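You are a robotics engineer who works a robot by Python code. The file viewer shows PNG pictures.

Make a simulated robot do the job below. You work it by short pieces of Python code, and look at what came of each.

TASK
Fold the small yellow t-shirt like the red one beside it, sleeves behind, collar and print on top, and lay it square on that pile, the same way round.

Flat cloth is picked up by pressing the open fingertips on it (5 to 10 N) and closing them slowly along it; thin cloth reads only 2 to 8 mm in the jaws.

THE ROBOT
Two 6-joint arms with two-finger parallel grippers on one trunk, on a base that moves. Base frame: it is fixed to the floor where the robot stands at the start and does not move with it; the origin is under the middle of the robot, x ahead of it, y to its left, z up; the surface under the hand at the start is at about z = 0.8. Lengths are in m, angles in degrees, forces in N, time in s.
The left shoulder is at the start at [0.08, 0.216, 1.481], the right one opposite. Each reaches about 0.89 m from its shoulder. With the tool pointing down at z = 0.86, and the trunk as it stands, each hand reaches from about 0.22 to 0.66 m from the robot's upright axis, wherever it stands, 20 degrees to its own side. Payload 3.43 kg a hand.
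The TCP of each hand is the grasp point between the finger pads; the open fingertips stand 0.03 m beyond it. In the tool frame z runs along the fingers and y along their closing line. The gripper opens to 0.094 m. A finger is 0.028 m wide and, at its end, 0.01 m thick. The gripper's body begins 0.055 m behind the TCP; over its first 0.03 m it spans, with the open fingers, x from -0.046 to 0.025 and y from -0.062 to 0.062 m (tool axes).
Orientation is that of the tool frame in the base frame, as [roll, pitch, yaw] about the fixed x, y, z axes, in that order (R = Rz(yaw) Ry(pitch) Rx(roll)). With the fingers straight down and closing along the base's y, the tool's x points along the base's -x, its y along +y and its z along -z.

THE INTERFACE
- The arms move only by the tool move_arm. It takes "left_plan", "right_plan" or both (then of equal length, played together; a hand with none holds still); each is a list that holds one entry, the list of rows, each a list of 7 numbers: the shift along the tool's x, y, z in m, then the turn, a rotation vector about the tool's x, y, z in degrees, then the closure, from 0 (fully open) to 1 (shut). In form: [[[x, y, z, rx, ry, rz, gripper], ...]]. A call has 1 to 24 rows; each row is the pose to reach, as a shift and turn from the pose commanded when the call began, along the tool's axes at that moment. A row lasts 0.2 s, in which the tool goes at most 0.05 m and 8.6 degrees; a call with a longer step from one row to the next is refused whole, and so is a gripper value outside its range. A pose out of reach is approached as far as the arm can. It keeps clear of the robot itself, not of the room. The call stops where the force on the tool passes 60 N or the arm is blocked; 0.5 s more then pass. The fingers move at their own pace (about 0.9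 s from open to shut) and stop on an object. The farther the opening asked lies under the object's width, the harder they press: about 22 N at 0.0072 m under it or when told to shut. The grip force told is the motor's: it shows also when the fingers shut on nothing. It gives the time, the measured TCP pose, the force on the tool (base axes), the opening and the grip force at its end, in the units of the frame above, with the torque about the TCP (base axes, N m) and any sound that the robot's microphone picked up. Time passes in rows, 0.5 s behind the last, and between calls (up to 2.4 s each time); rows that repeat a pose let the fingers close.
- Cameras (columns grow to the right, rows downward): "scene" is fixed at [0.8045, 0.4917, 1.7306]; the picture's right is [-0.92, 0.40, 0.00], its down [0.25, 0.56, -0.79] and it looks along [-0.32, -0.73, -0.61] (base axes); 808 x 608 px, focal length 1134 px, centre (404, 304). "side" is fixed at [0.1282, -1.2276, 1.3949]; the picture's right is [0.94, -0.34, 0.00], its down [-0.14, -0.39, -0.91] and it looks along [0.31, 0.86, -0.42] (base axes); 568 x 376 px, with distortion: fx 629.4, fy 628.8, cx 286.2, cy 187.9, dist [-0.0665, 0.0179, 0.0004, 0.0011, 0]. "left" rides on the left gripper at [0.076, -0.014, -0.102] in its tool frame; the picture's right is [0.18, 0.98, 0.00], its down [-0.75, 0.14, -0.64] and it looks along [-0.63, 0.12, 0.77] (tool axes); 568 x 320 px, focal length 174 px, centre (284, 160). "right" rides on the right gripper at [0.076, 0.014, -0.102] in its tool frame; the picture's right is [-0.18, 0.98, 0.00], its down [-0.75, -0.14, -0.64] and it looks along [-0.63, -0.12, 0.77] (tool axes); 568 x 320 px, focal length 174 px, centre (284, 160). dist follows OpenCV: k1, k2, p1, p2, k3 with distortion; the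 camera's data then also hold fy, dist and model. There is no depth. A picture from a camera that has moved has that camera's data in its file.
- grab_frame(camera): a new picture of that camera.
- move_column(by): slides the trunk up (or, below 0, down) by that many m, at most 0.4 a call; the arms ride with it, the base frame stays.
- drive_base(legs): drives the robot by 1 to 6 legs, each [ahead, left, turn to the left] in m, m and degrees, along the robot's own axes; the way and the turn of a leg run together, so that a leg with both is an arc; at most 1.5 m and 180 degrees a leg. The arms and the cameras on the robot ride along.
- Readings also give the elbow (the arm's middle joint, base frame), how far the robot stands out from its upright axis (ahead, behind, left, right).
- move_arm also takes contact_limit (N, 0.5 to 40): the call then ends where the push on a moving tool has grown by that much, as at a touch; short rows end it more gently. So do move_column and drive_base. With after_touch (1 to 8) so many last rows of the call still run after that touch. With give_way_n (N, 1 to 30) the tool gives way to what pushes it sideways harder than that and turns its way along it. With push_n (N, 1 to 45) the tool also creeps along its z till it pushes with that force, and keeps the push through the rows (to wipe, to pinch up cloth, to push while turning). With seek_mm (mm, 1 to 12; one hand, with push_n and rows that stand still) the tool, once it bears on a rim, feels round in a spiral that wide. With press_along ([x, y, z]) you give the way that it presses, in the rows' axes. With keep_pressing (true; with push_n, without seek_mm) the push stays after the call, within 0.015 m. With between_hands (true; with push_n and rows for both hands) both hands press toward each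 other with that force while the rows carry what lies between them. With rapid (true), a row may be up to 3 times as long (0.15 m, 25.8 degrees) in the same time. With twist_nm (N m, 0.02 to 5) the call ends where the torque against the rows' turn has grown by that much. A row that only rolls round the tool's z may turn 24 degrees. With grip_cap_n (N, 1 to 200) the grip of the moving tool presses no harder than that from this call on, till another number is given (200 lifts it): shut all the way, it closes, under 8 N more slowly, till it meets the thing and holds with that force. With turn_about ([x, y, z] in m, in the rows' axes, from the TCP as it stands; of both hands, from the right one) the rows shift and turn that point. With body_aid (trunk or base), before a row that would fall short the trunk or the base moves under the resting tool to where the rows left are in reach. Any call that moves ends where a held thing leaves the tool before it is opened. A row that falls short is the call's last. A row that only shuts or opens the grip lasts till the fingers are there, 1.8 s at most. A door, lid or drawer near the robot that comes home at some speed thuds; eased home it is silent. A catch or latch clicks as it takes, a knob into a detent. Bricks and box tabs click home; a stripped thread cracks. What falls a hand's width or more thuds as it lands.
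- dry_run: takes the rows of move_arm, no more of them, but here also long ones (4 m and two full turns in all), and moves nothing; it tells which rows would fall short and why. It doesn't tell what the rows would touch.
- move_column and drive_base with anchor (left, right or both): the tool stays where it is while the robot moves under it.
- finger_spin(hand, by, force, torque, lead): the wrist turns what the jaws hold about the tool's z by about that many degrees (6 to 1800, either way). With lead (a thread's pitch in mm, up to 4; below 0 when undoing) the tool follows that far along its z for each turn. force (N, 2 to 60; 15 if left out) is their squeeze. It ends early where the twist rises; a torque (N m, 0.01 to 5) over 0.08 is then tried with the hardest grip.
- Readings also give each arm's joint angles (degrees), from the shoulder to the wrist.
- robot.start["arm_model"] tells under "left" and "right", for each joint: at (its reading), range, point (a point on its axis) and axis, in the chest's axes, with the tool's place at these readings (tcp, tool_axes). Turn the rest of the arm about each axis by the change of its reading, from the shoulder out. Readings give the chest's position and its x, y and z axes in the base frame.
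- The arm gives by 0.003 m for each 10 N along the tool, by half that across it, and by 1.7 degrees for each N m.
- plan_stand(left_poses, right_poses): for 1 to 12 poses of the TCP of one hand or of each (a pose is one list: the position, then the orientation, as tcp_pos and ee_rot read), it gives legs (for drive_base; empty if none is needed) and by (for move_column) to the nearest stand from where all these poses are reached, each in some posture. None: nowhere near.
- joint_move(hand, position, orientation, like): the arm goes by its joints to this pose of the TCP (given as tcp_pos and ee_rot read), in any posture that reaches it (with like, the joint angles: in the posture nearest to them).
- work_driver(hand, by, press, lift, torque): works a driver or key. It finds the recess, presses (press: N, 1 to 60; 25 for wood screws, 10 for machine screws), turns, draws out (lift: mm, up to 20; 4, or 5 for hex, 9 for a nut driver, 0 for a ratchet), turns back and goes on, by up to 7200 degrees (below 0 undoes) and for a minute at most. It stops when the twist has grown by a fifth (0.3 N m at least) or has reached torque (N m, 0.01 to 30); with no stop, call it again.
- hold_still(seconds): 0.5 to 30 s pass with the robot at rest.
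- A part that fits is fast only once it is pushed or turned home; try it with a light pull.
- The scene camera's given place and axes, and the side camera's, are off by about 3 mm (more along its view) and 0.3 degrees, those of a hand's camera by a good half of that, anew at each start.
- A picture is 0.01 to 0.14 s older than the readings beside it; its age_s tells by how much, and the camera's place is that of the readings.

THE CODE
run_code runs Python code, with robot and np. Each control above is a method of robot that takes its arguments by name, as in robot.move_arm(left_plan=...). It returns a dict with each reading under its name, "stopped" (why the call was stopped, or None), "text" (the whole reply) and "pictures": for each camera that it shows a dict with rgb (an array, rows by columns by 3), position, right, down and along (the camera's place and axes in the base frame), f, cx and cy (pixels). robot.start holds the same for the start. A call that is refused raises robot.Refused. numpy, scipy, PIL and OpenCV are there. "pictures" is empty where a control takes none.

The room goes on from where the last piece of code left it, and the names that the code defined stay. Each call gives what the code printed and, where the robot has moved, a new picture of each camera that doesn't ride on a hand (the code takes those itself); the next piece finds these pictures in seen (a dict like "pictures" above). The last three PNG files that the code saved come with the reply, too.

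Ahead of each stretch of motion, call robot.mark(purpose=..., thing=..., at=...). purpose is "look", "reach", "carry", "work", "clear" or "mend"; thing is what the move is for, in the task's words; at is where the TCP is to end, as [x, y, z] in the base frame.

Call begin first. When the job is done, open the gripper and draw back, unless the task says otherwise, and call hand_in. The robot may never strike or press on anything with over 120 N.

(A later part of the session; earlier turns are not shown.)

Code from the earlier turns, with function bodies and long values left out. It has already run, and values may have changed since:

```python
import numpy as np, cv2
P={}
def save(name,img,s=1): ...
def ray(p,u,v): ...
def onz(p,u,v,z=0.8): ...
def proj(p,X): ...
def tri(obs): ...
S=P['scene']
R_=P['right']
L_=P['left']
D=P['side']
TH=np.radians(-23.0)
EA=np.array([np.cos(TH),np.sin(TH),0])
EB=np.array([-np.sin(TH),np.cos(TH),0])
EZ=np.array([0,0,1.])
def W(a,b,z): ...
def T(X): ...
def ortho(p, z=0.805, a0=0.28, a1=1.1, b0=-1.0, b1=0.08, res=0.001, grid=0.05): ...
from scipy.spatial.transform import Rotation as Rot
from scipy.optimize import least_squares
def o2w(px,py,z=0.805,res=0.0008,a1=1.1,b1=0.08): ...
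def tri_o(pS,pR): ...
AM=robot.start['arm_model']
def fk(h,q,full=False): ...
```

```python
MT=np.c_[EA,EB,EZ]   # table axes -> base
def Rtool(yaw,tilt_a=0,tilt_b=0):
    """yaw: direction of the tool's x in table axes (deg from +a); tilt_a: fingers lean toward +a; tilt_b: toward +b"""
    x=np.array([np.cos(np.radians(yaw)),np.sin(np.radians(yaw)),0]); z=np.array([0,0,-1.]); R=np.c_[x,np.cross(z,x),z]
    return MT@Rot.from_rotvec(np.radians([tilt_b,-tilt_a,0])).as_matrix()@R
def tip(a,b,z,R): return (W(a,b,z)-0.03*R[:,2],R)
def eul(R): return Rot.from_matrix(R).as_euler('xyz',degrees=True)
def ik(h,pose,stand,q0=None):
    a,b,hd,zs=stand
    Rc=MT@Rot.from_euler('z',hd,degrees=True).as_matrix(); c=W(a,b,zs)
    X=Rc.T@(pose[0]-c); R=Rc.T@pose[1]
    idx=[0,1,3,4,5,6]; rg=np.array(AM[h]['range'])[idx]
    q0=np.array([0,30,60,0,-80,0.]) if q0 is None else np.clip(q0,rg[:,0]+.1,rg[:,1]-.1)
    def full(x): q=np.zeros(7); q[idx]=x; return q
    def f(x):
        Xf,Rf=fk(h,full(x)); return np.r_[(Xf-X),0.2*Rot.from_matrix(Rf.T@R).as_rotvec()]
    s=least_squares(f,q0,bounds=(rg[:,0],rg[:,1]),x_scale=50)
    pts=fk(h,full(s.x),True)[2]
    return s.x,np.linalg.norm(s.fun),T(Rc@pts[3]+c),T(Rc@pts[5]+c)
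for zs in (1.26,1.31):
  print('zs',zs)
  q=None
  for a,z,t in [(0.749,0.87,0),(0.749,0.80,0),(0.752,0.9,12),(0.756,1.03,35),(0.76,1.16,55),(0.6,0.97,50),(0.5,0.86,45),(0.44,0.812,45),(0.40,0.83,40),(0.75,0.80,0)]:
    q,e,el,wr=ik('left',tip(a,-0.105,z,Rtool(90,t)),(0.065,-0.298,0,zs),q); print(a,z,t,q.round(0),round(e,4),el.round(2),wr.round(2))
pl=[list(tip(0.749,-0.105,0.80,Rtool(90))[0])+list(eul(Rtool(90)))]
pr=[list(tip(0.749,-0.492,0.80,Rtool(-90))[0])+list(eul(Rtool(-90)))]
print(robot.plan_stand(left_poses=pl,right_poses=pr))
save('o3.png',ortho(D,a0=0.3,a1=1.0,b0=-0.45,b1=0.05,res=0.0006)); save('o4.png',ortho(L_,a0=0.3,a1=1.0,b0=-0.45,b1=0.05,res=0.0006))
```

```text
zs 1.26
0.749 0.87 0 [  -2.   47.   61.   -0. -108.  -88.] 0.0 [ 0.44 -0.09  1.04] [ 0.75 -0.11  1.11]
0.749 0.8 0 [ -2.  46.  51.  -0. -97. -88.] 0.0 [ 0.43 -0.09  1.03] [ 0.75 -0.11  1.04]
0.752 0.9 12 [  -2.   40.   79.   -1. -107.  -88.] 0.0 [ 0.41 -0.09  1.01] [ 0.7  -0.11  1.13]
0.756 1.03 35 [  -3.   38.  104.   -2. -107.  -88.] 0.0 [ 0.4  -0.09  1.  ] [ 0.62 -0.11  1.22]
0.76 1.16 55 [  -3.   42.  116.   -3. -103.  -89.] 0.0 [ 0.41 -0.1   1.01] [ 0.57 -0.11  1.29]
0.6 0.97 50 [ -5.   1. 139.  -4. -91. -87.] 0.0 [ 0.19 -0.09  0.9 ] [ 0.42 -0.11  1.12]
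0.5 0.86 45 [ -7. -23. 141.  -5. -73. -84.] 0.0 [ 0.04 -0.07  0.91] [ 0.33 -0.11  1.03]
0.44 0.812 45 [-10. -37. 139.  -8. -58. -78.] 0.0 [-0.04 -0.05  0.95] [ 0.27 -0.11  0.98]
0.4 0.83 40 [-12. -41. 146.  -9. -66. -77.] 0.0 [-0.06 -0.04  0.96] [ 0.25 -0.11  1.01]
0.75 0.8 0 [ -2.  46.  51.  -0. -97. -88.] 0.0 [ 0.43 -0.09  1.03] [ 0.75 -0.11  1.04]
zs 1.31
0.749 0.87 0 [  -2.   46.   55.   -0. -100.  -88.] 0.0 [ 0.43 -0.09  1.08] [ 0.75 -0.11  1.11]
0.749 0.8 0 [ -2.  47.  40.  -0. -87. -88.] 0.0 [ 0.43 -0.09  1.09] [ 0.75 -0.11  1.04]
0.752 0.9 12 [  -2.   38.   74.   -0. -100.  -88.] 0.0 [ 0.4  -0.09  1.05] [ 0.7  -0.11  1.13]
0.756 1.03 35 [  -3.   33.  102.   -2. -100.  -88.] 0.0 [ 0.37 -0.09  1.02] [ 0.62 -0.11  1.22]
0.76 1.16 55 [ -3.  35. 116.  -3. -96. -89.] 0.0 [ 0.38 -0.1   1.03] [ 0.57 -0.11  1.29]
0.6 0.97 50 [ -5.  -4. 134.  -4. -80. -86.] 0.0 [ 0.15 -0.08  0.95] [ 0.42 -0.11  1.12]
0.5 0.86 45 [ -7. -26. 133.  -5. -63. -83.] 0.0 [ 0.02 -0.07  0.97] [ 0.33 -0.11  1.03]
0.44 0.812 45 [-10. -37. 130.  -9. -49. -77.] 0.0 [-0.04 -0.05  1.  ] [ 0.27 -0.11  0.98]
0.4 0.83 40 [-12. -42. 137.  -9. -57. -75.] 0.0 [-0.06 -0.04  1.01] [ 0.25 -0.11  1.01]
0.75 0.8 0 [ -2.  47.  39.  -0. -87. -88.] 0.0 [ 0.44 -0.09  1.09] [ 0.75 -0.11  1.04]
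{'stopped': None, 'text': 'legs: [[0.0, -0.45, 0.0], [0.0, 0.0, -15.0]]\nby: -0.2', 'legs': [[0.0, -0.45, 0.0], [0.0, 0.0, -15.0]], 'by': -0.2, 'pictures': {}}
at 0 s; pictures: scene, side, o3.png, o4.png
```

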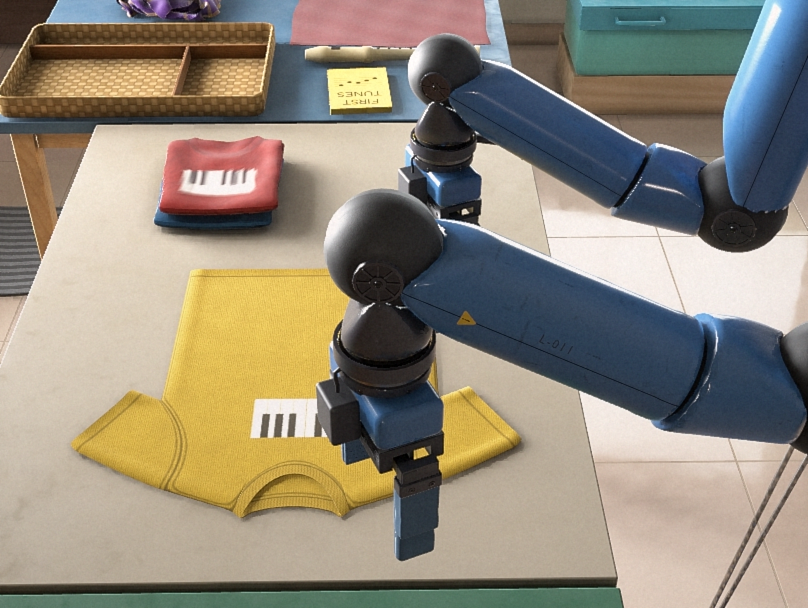

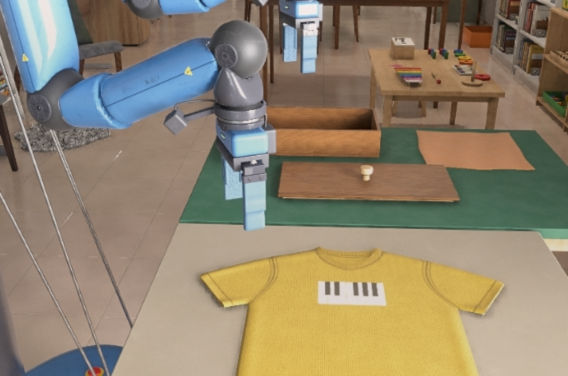

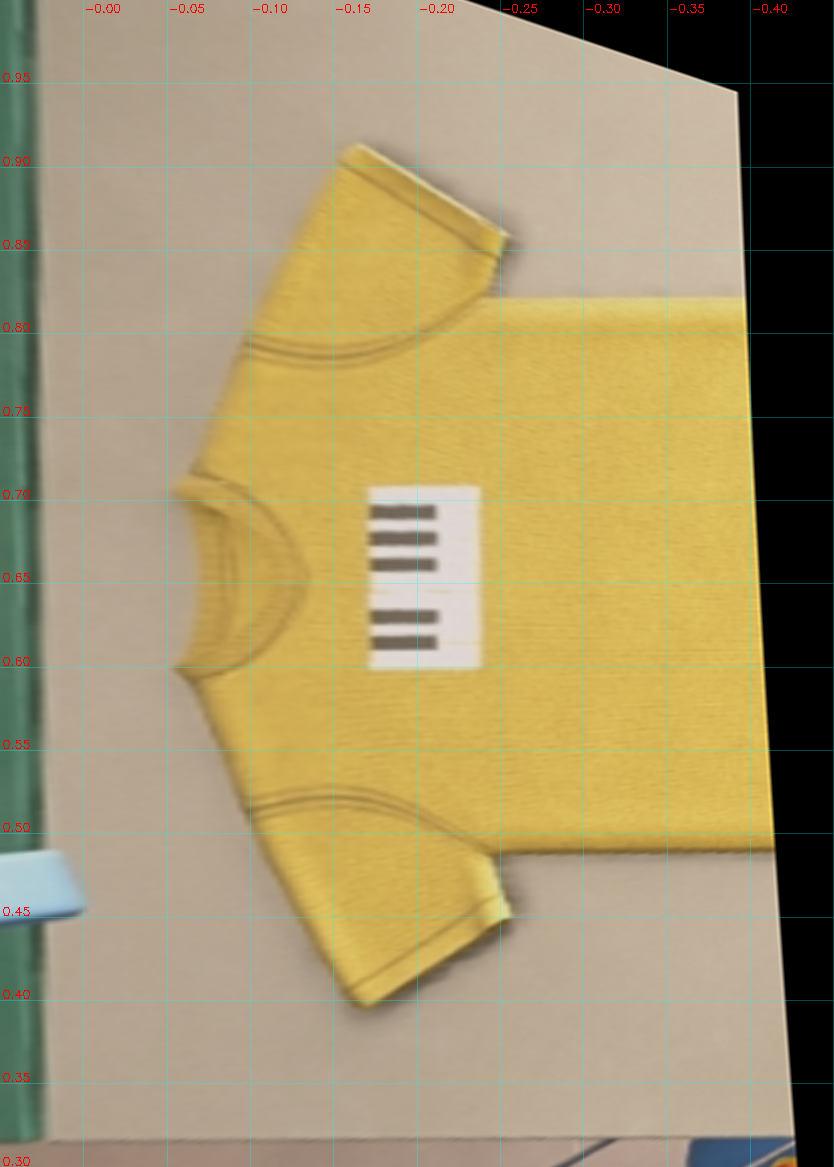

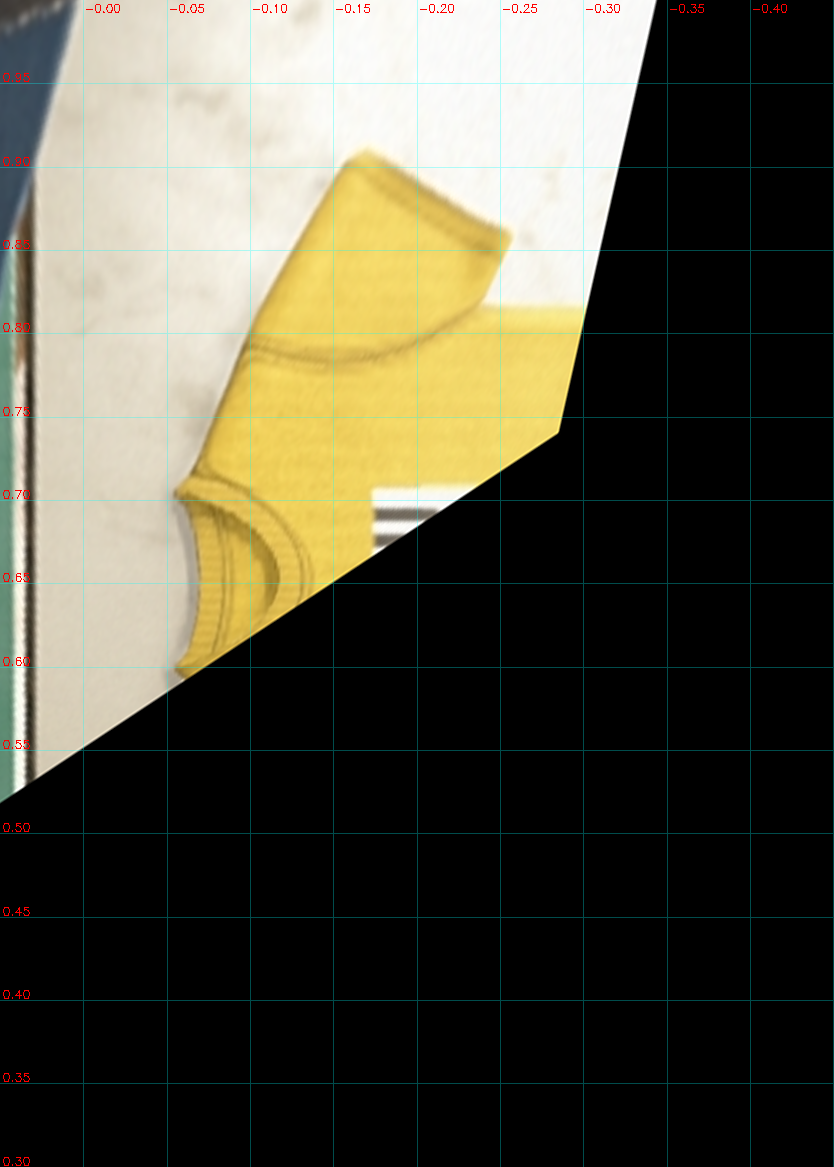

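```python
# scene camera correction from points agreed by the other cameras
pts=[((327,480),(0.7085,-0.1745)),((410,479),(0.7085,-0.2415)),((175,622),(0.598,-0.055)),((175,484),(0.707,-0.055)),((411,340),(0.819,-0.240)),((435,803),(0.450,-0.258)),((430,288),(0.860,-0.256))]
A_=[];B_=[]
for px,(a,b) in pts:
    d1=o2w(*px)-S['position']; d2=W(a,b,0.805)-S['position']; A_.append(d1/np.linalg.norm(d1)); B_.append(d2/np.linalg.norm(d2))
m1=np.mean(A_,0); m2=np.mean(B_,0); RC=Rot.from_rotvec(np.cross(m1,m2)/np.linalg.norm(m1)/np.linalg.norm(m2)); print(np.degrees(RC.as_rotvec()))
def fixS(p):
    p=dict(p)
    for k in ('right','down','along'): p[k]=RC.apply(np.array(p[k],float))
    return p
S2=fixS(S)
print([T(onz(S2,u/2,v/2,0.805)).round(4) for u,v in [(383,540),(650,540),(191,251),(1234,1157)]])
for z in (0.833,):
  print(z,[T(onz(S2,135+u/8,120+v/8,z)).round(3) for u,v in [(200,700),(1142,680),(1175,165),(285,170),(485,142),(985,128),(385,402),(975,398),(960,570),(350,565)]])
print([T(onz(R_,*[float(t) for t in proj(R_,o2w(*p))],0.833)).round(3) for p in [(1060,237),(1062,398),(965,398),(975,238),(920,215),(1180,200),(905,455)]])
def meas(r,h): return (np.array(r[h+'_tcp_pos']),Rot.from_euler('xyz',r[h+'_ee_rot'],degrees=True).as_matrix())
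def row(ref,pose,g):
    return list(ref[1].T@(pose[0]-ref[0]))+list(np.degrees(Rot.from_matrix(ref[1].T@pose[1]).as_rotvec()))+[float(g)]
def rel(pose,stand): # pose as it would be relative to the robot standing where it is now
    a,b,hd,zs=stand; Rc=MT@Rot.from_euler('z',hd,degrees=True).as_matrix()
    return (Rc.T@(pose[0]-W(a,b,zs))+np.array([0,0,1.4812]),Rc.T@pose[1])
st=(0.065,-0.298,0,1.31)
seq=[(0.745,0.87,0),(0.745,0.80,0),(0.752,0.9,12),(0.756,1.03,35),(0.76,1.16,55),(0.6,0.97,50),(0.5,0.86,45),(0.44,0.812,45),(0.40,0.83,40)]
r=robot.dry_run(left_plan=[[row(meas(robot.start,'left'),rel(tip(a,-0.102,z,Rtool(90,t)),st),0) for a,z,t in seq]],right_plan=[[row(meas(robot.start,'right'),rel(tip(a,-0.488,z,Rtool(-90,t)),st),0) for a,z,t in seq]])
print(r['text'])
```

```text
[ 0.27859159  0.11886838 -0.19058881]
[array([ 0.8198, -0.5025,  0.805 ]), array([ 0.6356, -0.5008,  0.805 ]), array([ 1.0334, -0.9116,  0.805 ]), array([0.318 , 0.0325, 0.805 ])]
0.833 [array([ 0.877, -0.618,  0.833]), array([ 0.708, -0.623,  0.833]), array([ 0.715, -0.81 ,  0.833]), array([ 0.89 , -0.809,  0.833]), array([ 0.852, -0.82 ,  0.833]), array([ 0.754, -0.825,  0.833]), array([ 0.858, -0.721,  0.833]), array([ 0.747, -0.722,  0.833]), array([ 0.744, -0.66 ,  0.833]), array([ 0.857, -0.663,  0.833])]
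[array([ 0.865, -0.725,  0.833]), array([ 0.748, -0.726,  0.833]), array([ 0.748, -0.656,  0.833]), array([ 0.865, -0.663,  0.833]), array([ 0.881, -0.623,  0.833]), array([ 0.892, -0.812,  0.833]), array([ 0.707, -0.612,  0.833])]
right hand would fall short: row 1 (row 1: joint 5 at its end (1 is at the shoulder); short by 0.31 m and 65.0 degrees; another posture of the arm reaches the last pose; with body_aid the robot looks for a place from which the rows are in reach)
at 0 s; pictures: scene, side
```

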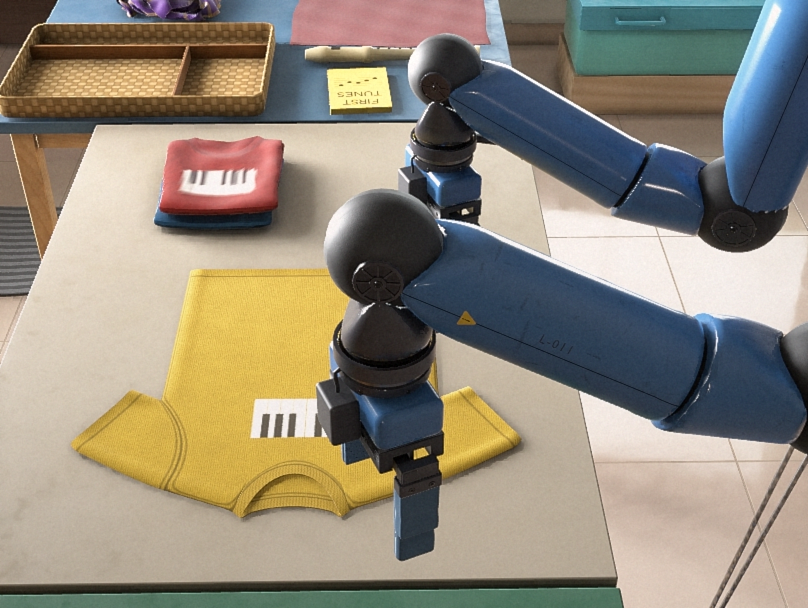

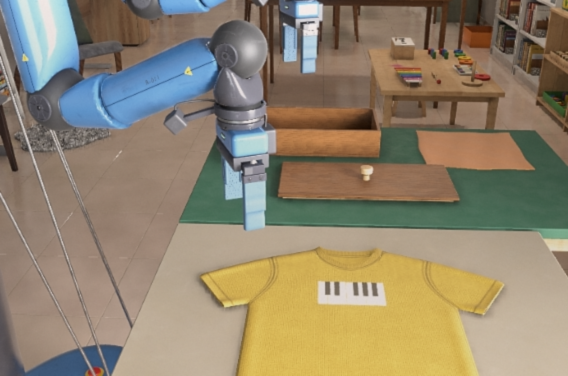

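```python
from scipy.interpolate import PchipInterpolator, CubicSpline
def P6(v): return tip(v[0],v[1],v[2],Rtool(v[3],v[4],v[5]))
def to6(pose,yaw_hint=None):
    X=T(pose[0]+0.03*pose[1][:,2]); R=MT.T@pose[1]; z=R[:,2]
    ax=np.cross([0,0,-1.],z); s=np.linalg.norm(ax); rv=ax/s*np.arctan2(s,-z[2]) if s>1e-9 else np.zeros(3)
    x=Rot.from_rotvec(-rv).as_matrix()@R[:,0]; yaw=np.degrees(np.arctan2(x[1],x[0]))
    if yaw_hint is not None: yaw=(yaw-yaw_hint+180)%360-180+yaw_hint
    return np.r_[X,yaw,-np.degrees(rv[1]),np.degrees(rv[0])]
def G(w): return float(np.clip(1-w/0.094,0,1))
def spline(wps,n,ts=None,ease=0.5):
    """wps: rows of [a,b,z,yaw,tilt_a,tilt_b,opening] for the fingertips; n samples after the first"""
    wps=np.array(wps,float)
    if ts is None:
        d=np.maximum(np.linalg.norm(np.diff(wps[:,:3],axis=0),axis=1)/0.05,np.linalg.norm(np.diff(wps[:,3:6],axis=0),axis=1)/8.6)+1e-3
        ts=np.r_[0,np.cumsum(d)]
    ts=np.array(ts,float)/ts[-1]
    u=np.arange(1,n+1)/n; u=(1-ease)*u+ease*(0.5-0.5*np.cos(np.pi*u))
    return PchipInterpolator(ts,wps,axis=0)(np.clip(u,0,1))
def rows(ref,path):
    rs=[row(ref,P6(v),G(v[6])) for v in path]
    return rs
def steps(rs):
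    a=np.array([[0]*7]+rs); 
    dr=[np.degrees((Rot.from_rotvec(np.radians(a[i,3:6])).inv()*Rot.from_rotvec(np.radians(a[i+1,3:6]))).magnitude()) for i in range(len(rs))]
    return round(float(np.linalg.norm(np.diff(a[:,:3],axis=0),axis=1).max()),4),round(float(max(dr)),2)
mid=tip(0.62,-0.60,0.835,Rtool(-135,5))
r=robot.dry_run(right_plan=[[row(meas(robot.start,'right'),rel(mid,st),0)]+[row(meas(robot.start,'right'),rel(tip(a,-0.488,z,Rtool(-90,t)),st),0) for a,z,t in seq]])
print(r['text'])
```

```text
every row is in reach
at 0 s; pictures: scene, side
```

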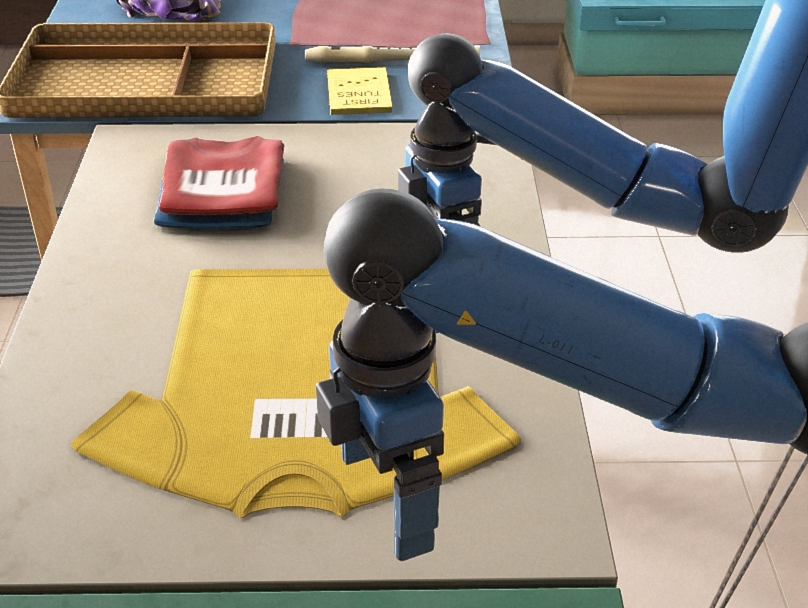

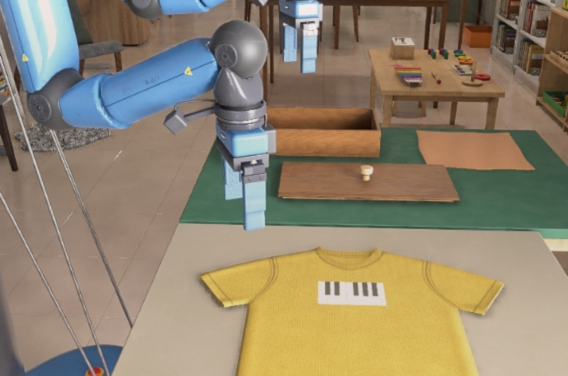

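```python
LAST=robot.start
def show(r):
    global LAST
    LAST=r
    print('t',r['time_s'],'stopped',r['stopped'])
    for h in ('left','right'):
        print(h,np.round(to6(meas(r,h)),4).tolist(),'F',r.get(h+'_contact_force'),'w',r[h+'_grip_width'],'f',r[h+'_finger_force'],'q',r[h+'_joint angles'])
    extra=[l for l in r['text'].split('\n') if not l.startswith(('left_','right_','time_s','chest axes'))]
    print(' | '.join(extra))
def leg_to(a,b,hd):
    x,y,h0=LAST['robot x, y, heading']; d=W(a,b,0)[:2]-np.array([x,y]); dth=np.radians(hd-23.0-h0)
    m=np.radians(h0)+dth/2; v=np.array([[np.cos(m),np.sin(m)],[-np.sin(m),np.cos(m)]])@d/np.sinc(dth/2/np.pi)
    return [float(v[0]),float(v[1]),float(np.degrees(dth))]
lg=leg_to(0.065,-0.295,0); print(lg)
robot.mark(purpose='reach',thing='yellow t-shirt',at=W(0.744,-0.102,0.83).tolist())
r=robot.drive_base(legs=[lg]); show(r)
x,y,h0=r['robot x, y, heading']; print(T([x,y,0]),h0+23)
```

```text
[0.006012944451397878, -0.3018987470592074, -23.0]
t 2.6 stopped None
left [0.6417, -0.3386, 1.0843, 179.9001, -0.1002, -0.0998] F [-0.7, 0.4, 0.7] w 0.0941 f 0.0 q [-27.9, 39.0, 0.0, 75.3, 0.0, -114.4, 27.9]
right [0.4074, -0.7346, 0.9827, 179.7999, 0.0997, -0.1003] F [0.6, 0.3, -1.3] w 0.0941 f 0.0 q [41.1, 0.9, 0.0, 113.5, 0.1, -114.3, -41.0]
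trunk travel left (down, up): [-0.813, 0.027] | robot x, y, heading: [-0.0508, -0.2935, -22.9] | stands out: [0.63, 0.38, 0.36, 0.5] | chest position: [-0.0521, -0.2925, 1.4812]
[ 0.06791794 -0.29001732  0.        ] 0.10000000000000142
at 3 s; pictures: scene, side
```

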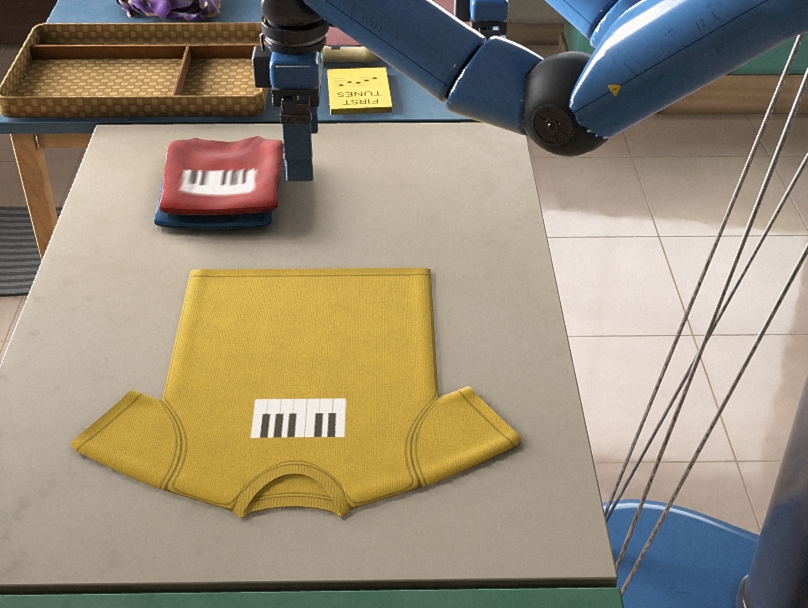

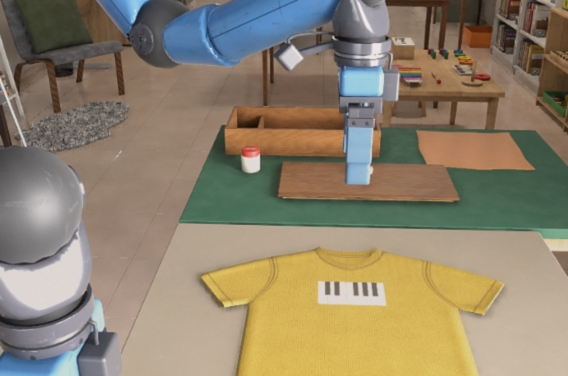

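```python
Sfull=fixS(seen['scene'])
def cur(h,hint=None): 
    v=to6(meas(LAST,h),hint); return np.r_[v,LAST[h+'_grip_width']]
def go(pl=None,pr=None,refs=None,dry=False,**kw):
    args={}
    for h,p in (('left',pl),('right',pr)):
        if p is None: continue
        ref=refs[h] if refs and h in refs else meas(LAST,h)
        rs=rows(ref,p); args[h+'_plan']=[rs]; print(h,'max step',steps(rs))
    d=robot.dry_run(**args); 
    if dry or 'every row is in reach' not in d['text']:
        print('DRY:',d['text']); return None
    r=robot.move_arm(**args,**kw); show(r); return r
AF=0.744
pl=spline([cur('left',180),[0.715,-0.20,1.06,130,0,0,0.07],[AF,-0.102,1.02,90,0,0,0.052]],16)
pr=spline([cur('right',-180),[0.60,-0.62,0.99,-135,4,0,0.07],[AF,-0.486,1.02,-90,0,0,0.052]],16)
robot.mark(purpose='reach',thing='yellow t-shirt',at=W(AF,-0.102,0.88).tolist())
r=go(pl,pr)
if r is not None and not r['stopped']:
    r=robot.move_column(by=-0.17); show(r)
    def grab(c):
        p=robot.grab_frame(camera=c)['pictures'][c]
        return fixS(p) if c=='scene' else p
    L_=grab('left');R_=grab('right')
    save('h.png',np.vstack([L_['rgb'],R_['rgb']]),2)
    save('o1.png',np.hstack([ortho(L_,a0=0.6,a1=0.9,b0=-0.3,b1=-0.02,res=0.0005),ortho(R_,a0=0.6,a1=0.9,b0=-0.56,b1=-0.28,res=0.0005)]))
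```

```text
left max step (0.0215, 7.19)
right max step (0.0335, 7.22)
t 6.3 stopped None
left [0.7443, -0.1043, 1.0206, 89.8, 0.0003, 0.1] F [-0.5, 1.0, 2.0] w 0.0533 f 0.1 q [-2.5, 44.1, 0.0, 54.2, -0.1, -98.3, -87.6]
right [0.7436, -0.488, 1.0198, -89.9002, 0.0997, 0.2002] F [-0.8, -0.8, 0.7] w 0.053 f 0.1 q [-2.0, 44.0, 0.0, 54.3, 0.2, -98.1, -88.2]
left joints allow a turn about the tool's z of: [80.0, -260.0] | right joints allow a turn about the tool's z of: [260.0, -80.0] | trunk travel left (down, up): [-0.813, 0.027] | robot x, y, heading: [-0.0509, -0.2938, -22.9] | stands out: [0.73, 0.38, 0.36, 0.34] | chest position: [-0.0535, -0.2953, 1.4812]
t 9.0 stopped None
left [0.7435, -0.1038, 0.8513, 89.8, 0.0003, 0.1] F [-1.2, 0.5, 1.4] w 0.0533 f 0.0 q [-2.5, 44.0, 0.0, 54.4, -0.1, -98.4, -87.6]
right [0.7437, -0.4881, 0.8507, -90.0003, 0.2, 0.2] F [1.5, -0.3, -1.6] w 0.053 f 0.1 q [-2.0, 44.0, 0.0, 54.3, 0.2, -98.1, -88.2]
trunk travel left (down, up): [-0.643, 0.197] | robot x, y, heading: [-0.0509, -0.2938, -22.9] | stands out: [0.73, 0.38, 0.36, 0.34] | chest position: [-0.0538, -0.2949, 1.3116]
at 9 s; pictures: scene, side, h.png, o1.png
```

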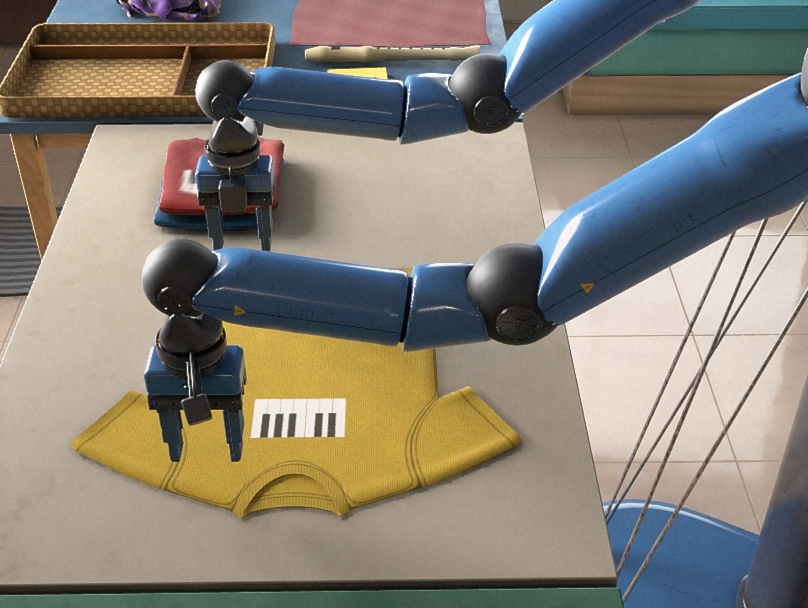

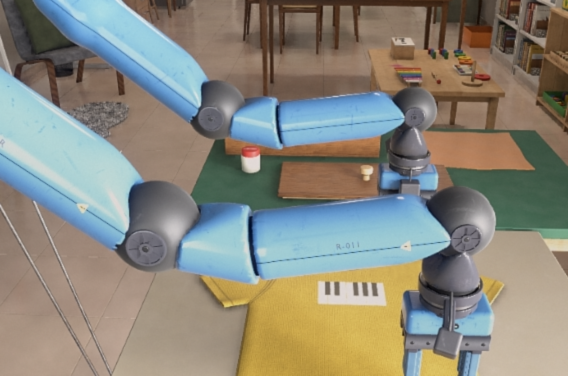

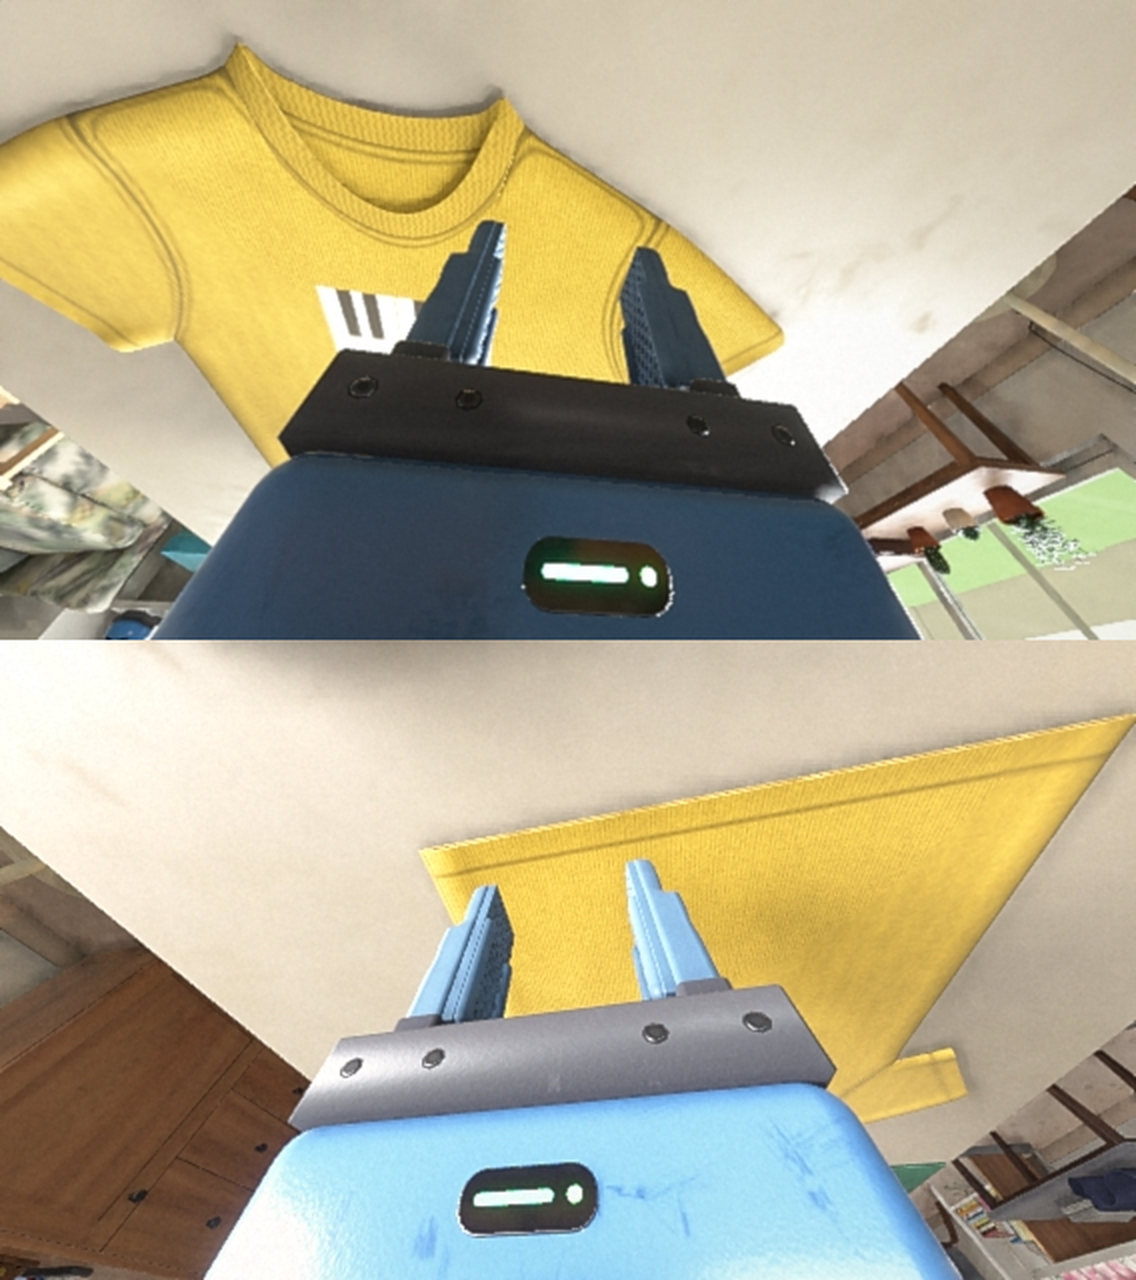

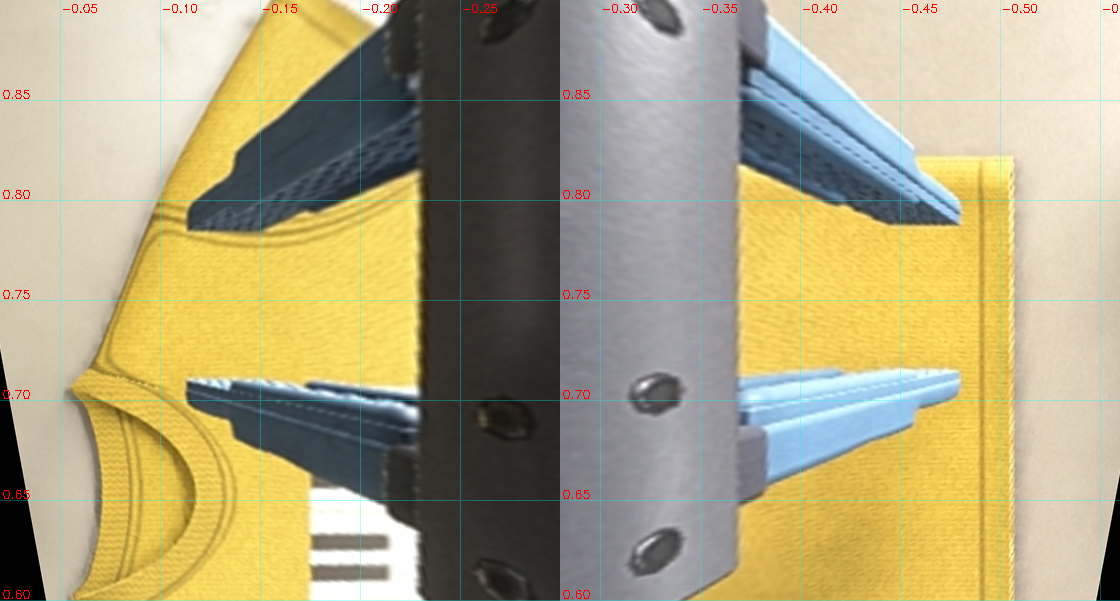

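```python
robot.mark(purpose='reach',thing='yellow t-shirt',at=W(AF,-0.103,0.83).tolist())
pl=spline([cur('left',90),[AF,-0.103,0.809,90,0,0,0.052]],4,ease=1); pl[:,6]=0.052
pr=spline([cur('right',-90),[AF,-0.488,0.809,-90,0,0,0.052]],4,ease=1); pr[:,6]=0.052
r=go(pl,pr)
still=lambda w,n:[[0,0,0,0,0,0,G(w)] for _ in range(n)]
r=robot.move_arm(left_plan=[still(0.052,6)],right_plan=[still(0.052,6)],push_n=8); show(r)
L_=grab('left');R_=grab('right')
save('h.png',np.vstack([L_['rgb'],R_['rgb']]),2)
```

```text
left max step (0.015, 0.08)
right max step (0.0147, 0.1)
t 10.1 stopped None
left [0.7445, -0.1033, 0.8089, 90.3002, -0.2005, 0.099] F [0.9, 1.0, -0.3] w 0.0533 f 0.0 q [-2.4, 44.8, 0.0, 45.3, -0.1, -90.3, -87.2]
right [0.744, -0.4881, 0.8089, -90.0002, 0.1, 0.2] F [0.0, 0.6, 1.1] w 0.053 f 0.1 q [-2.0, 44.6, 0.0, 45.8, 0.2, -90.2, -88.2]
left joints allow a turn about the tool's z of: [80.0, -260.0] | right joints allow a turn about the tool's z of: [260.0, -80.0] | trunk travel left (down, up): [-0.643, 0.197] | robot x, y, heading: [-0.0509, -0.2938, -22.9] | stands out: [0.73, 0.38, 0.36, 0.34] | chest position: [-0.0534, -0.2951, 1.3116]
t 12.0 stopped None
left [0.7443, -0.1036, 0.8025, 90.3, -0.0, 0.0] F [-1.1, 1.3, 8.8] w 0.0512 f 0.1 q [-2.4, 45.4, 0.0, 42.8, 0.0, -88.3, -87.1]
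right [0.7442, -0.4879, 0.8026, -89.9997, 0.3, -0.1] F [0.8, -1.3, 8.4] w 0.0515 f 0.1 q [-2.1, 45.2, 0.0, 43.3, -0.1, -88.2, -88.0]
left joints allow a turn about the tool's z of: [80.0, -260.0] | right joints allow a turn about the tool's z of: [260.0, -80.0] | trunk travel left (down, up): [-0.643, 0.197] | robot x, y, heading: [-0.0509, -0.2938, -22.9] | stands out: [0.73, 0.38, 0.36, 0.34] | chest position: [-0.0555, -0.2941, 1.3116]
at 12 s; pictures: scene, side, h.png
```

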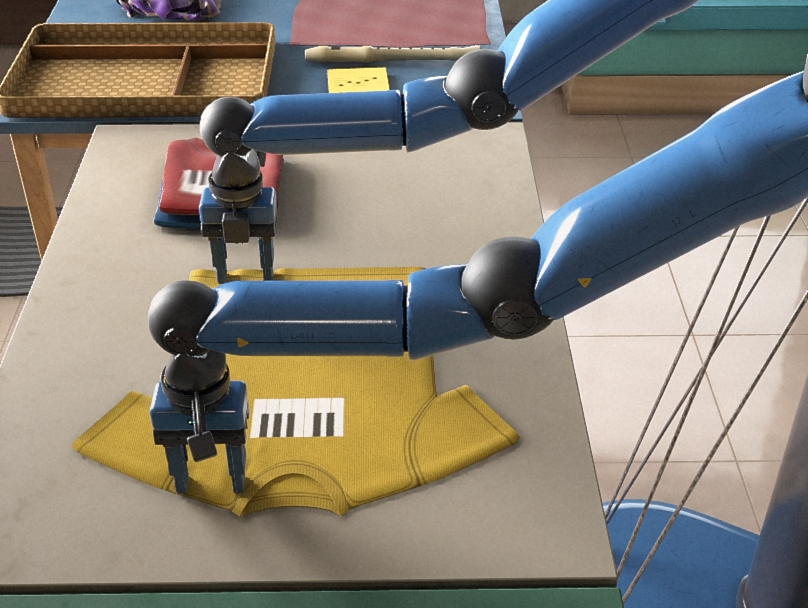

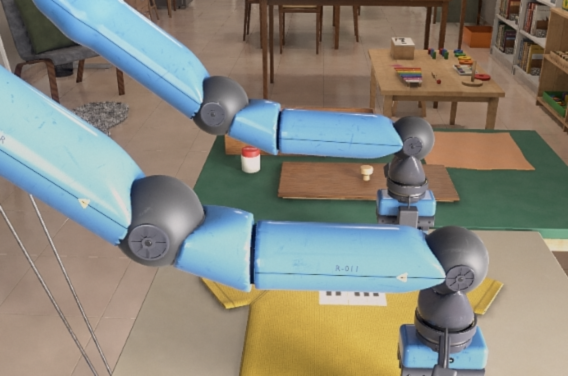

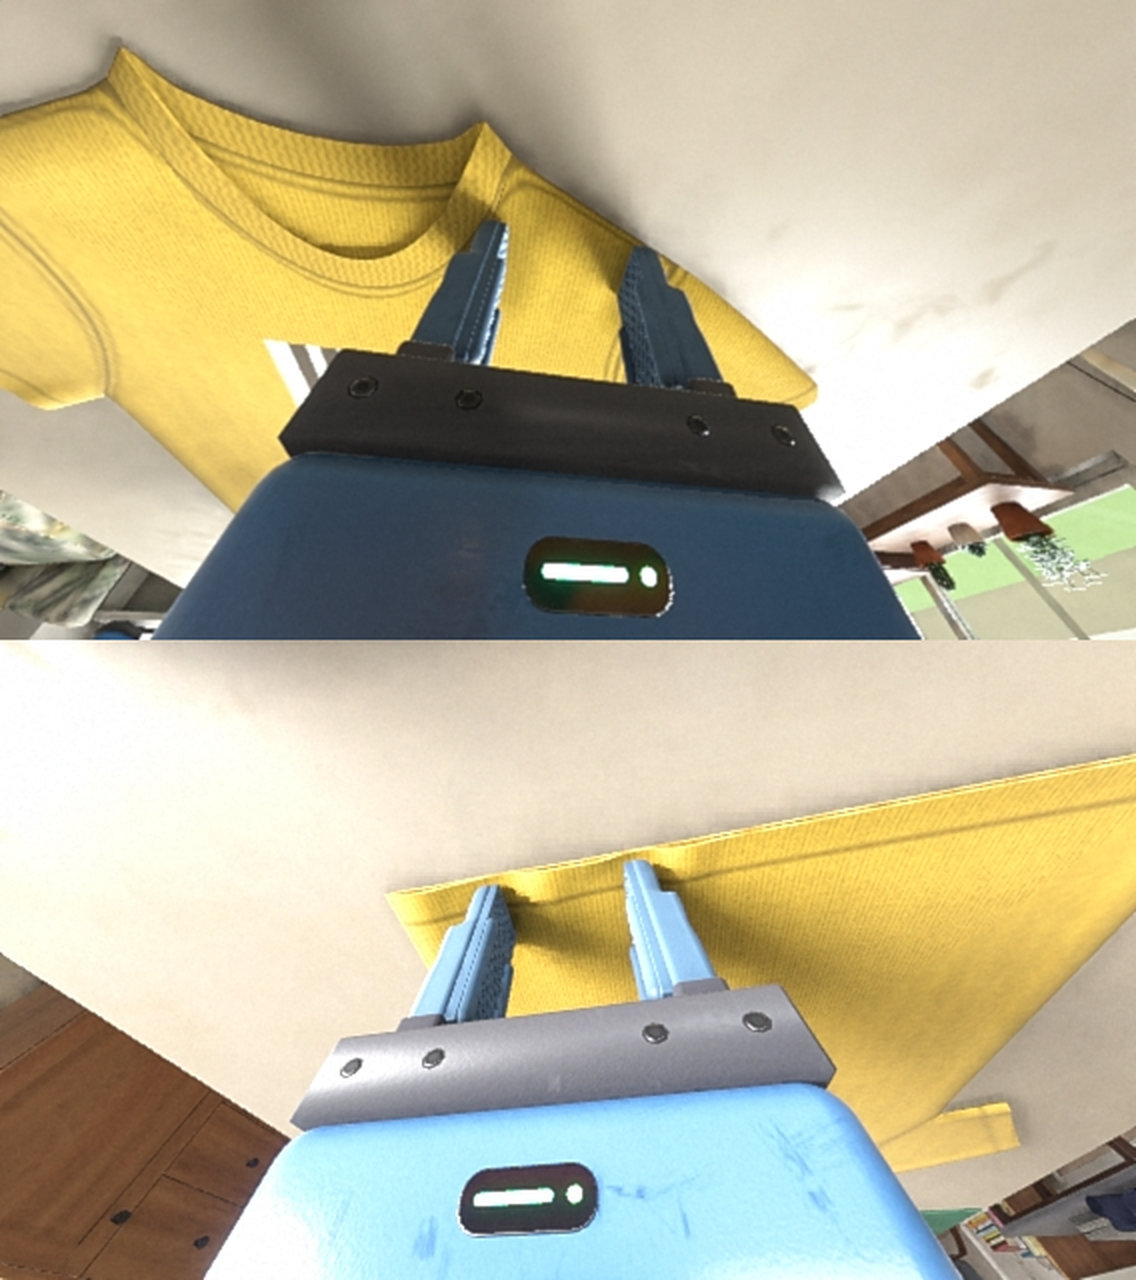

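```python
robot.mark(purpose='work',thing='yellow t-shirt',at=W(AF,-0.103,0.8325).tolist())
cl=[[0,0,0,0,0,0,G(w)] for w in (0.045,0.038,0.031,0.024,0.017,0.010,0.0,0.0)]
r=robot.move_arm(left_plan=[cl],right_plan=[cl],push_n=8); show(r)
def hands(s=2):
    global L_,R_
    L_=grab('left');R_=grab('right')
    save('h.png',np.vstack([L_['rgb'],R_['rgb']]),s)
hands()
save('z.png',np.hstack([L_['rgb'][40:190,200:360],R_['rgb'][40:190,200:360]]),5)
```

```text
t 16.4 stopped None
left [0.7443, -0.1034, 0.8026, 90.2999, -0.0995, -0.1005] F [-1.0, -0.8, 9.2] w 0.0039 f 22.4 q [-2.4, 45.5, 0.0, 42.6, 0.1, -88.3, -87.2]
right [0.7442, -0.4875, 0.8028, -89.9998, 0.1, -0.2] F [1.2, 0.4, 5.8] w 0.0039 f 22.2 q [-2.2, 45.4, 0.0, 42.8, -0.2, -88.2, -88.0]
left joints allow a turn about the tool's z of: [80.0, -260.0] | right joints allow a turn about the tool's z of: [260.0, -80.0] | trunk travel left (down, up): [-0.643, 0.197] | robot x, y, heading: [-0.0509, -0.2938, -22.9] | stands out: [0.73, 0.38, 0.36, 0.34] | chest position: [-0.0556, -0.294, 1.3116]
at 16 s; pictures: scene, side, h.png, z.png
```

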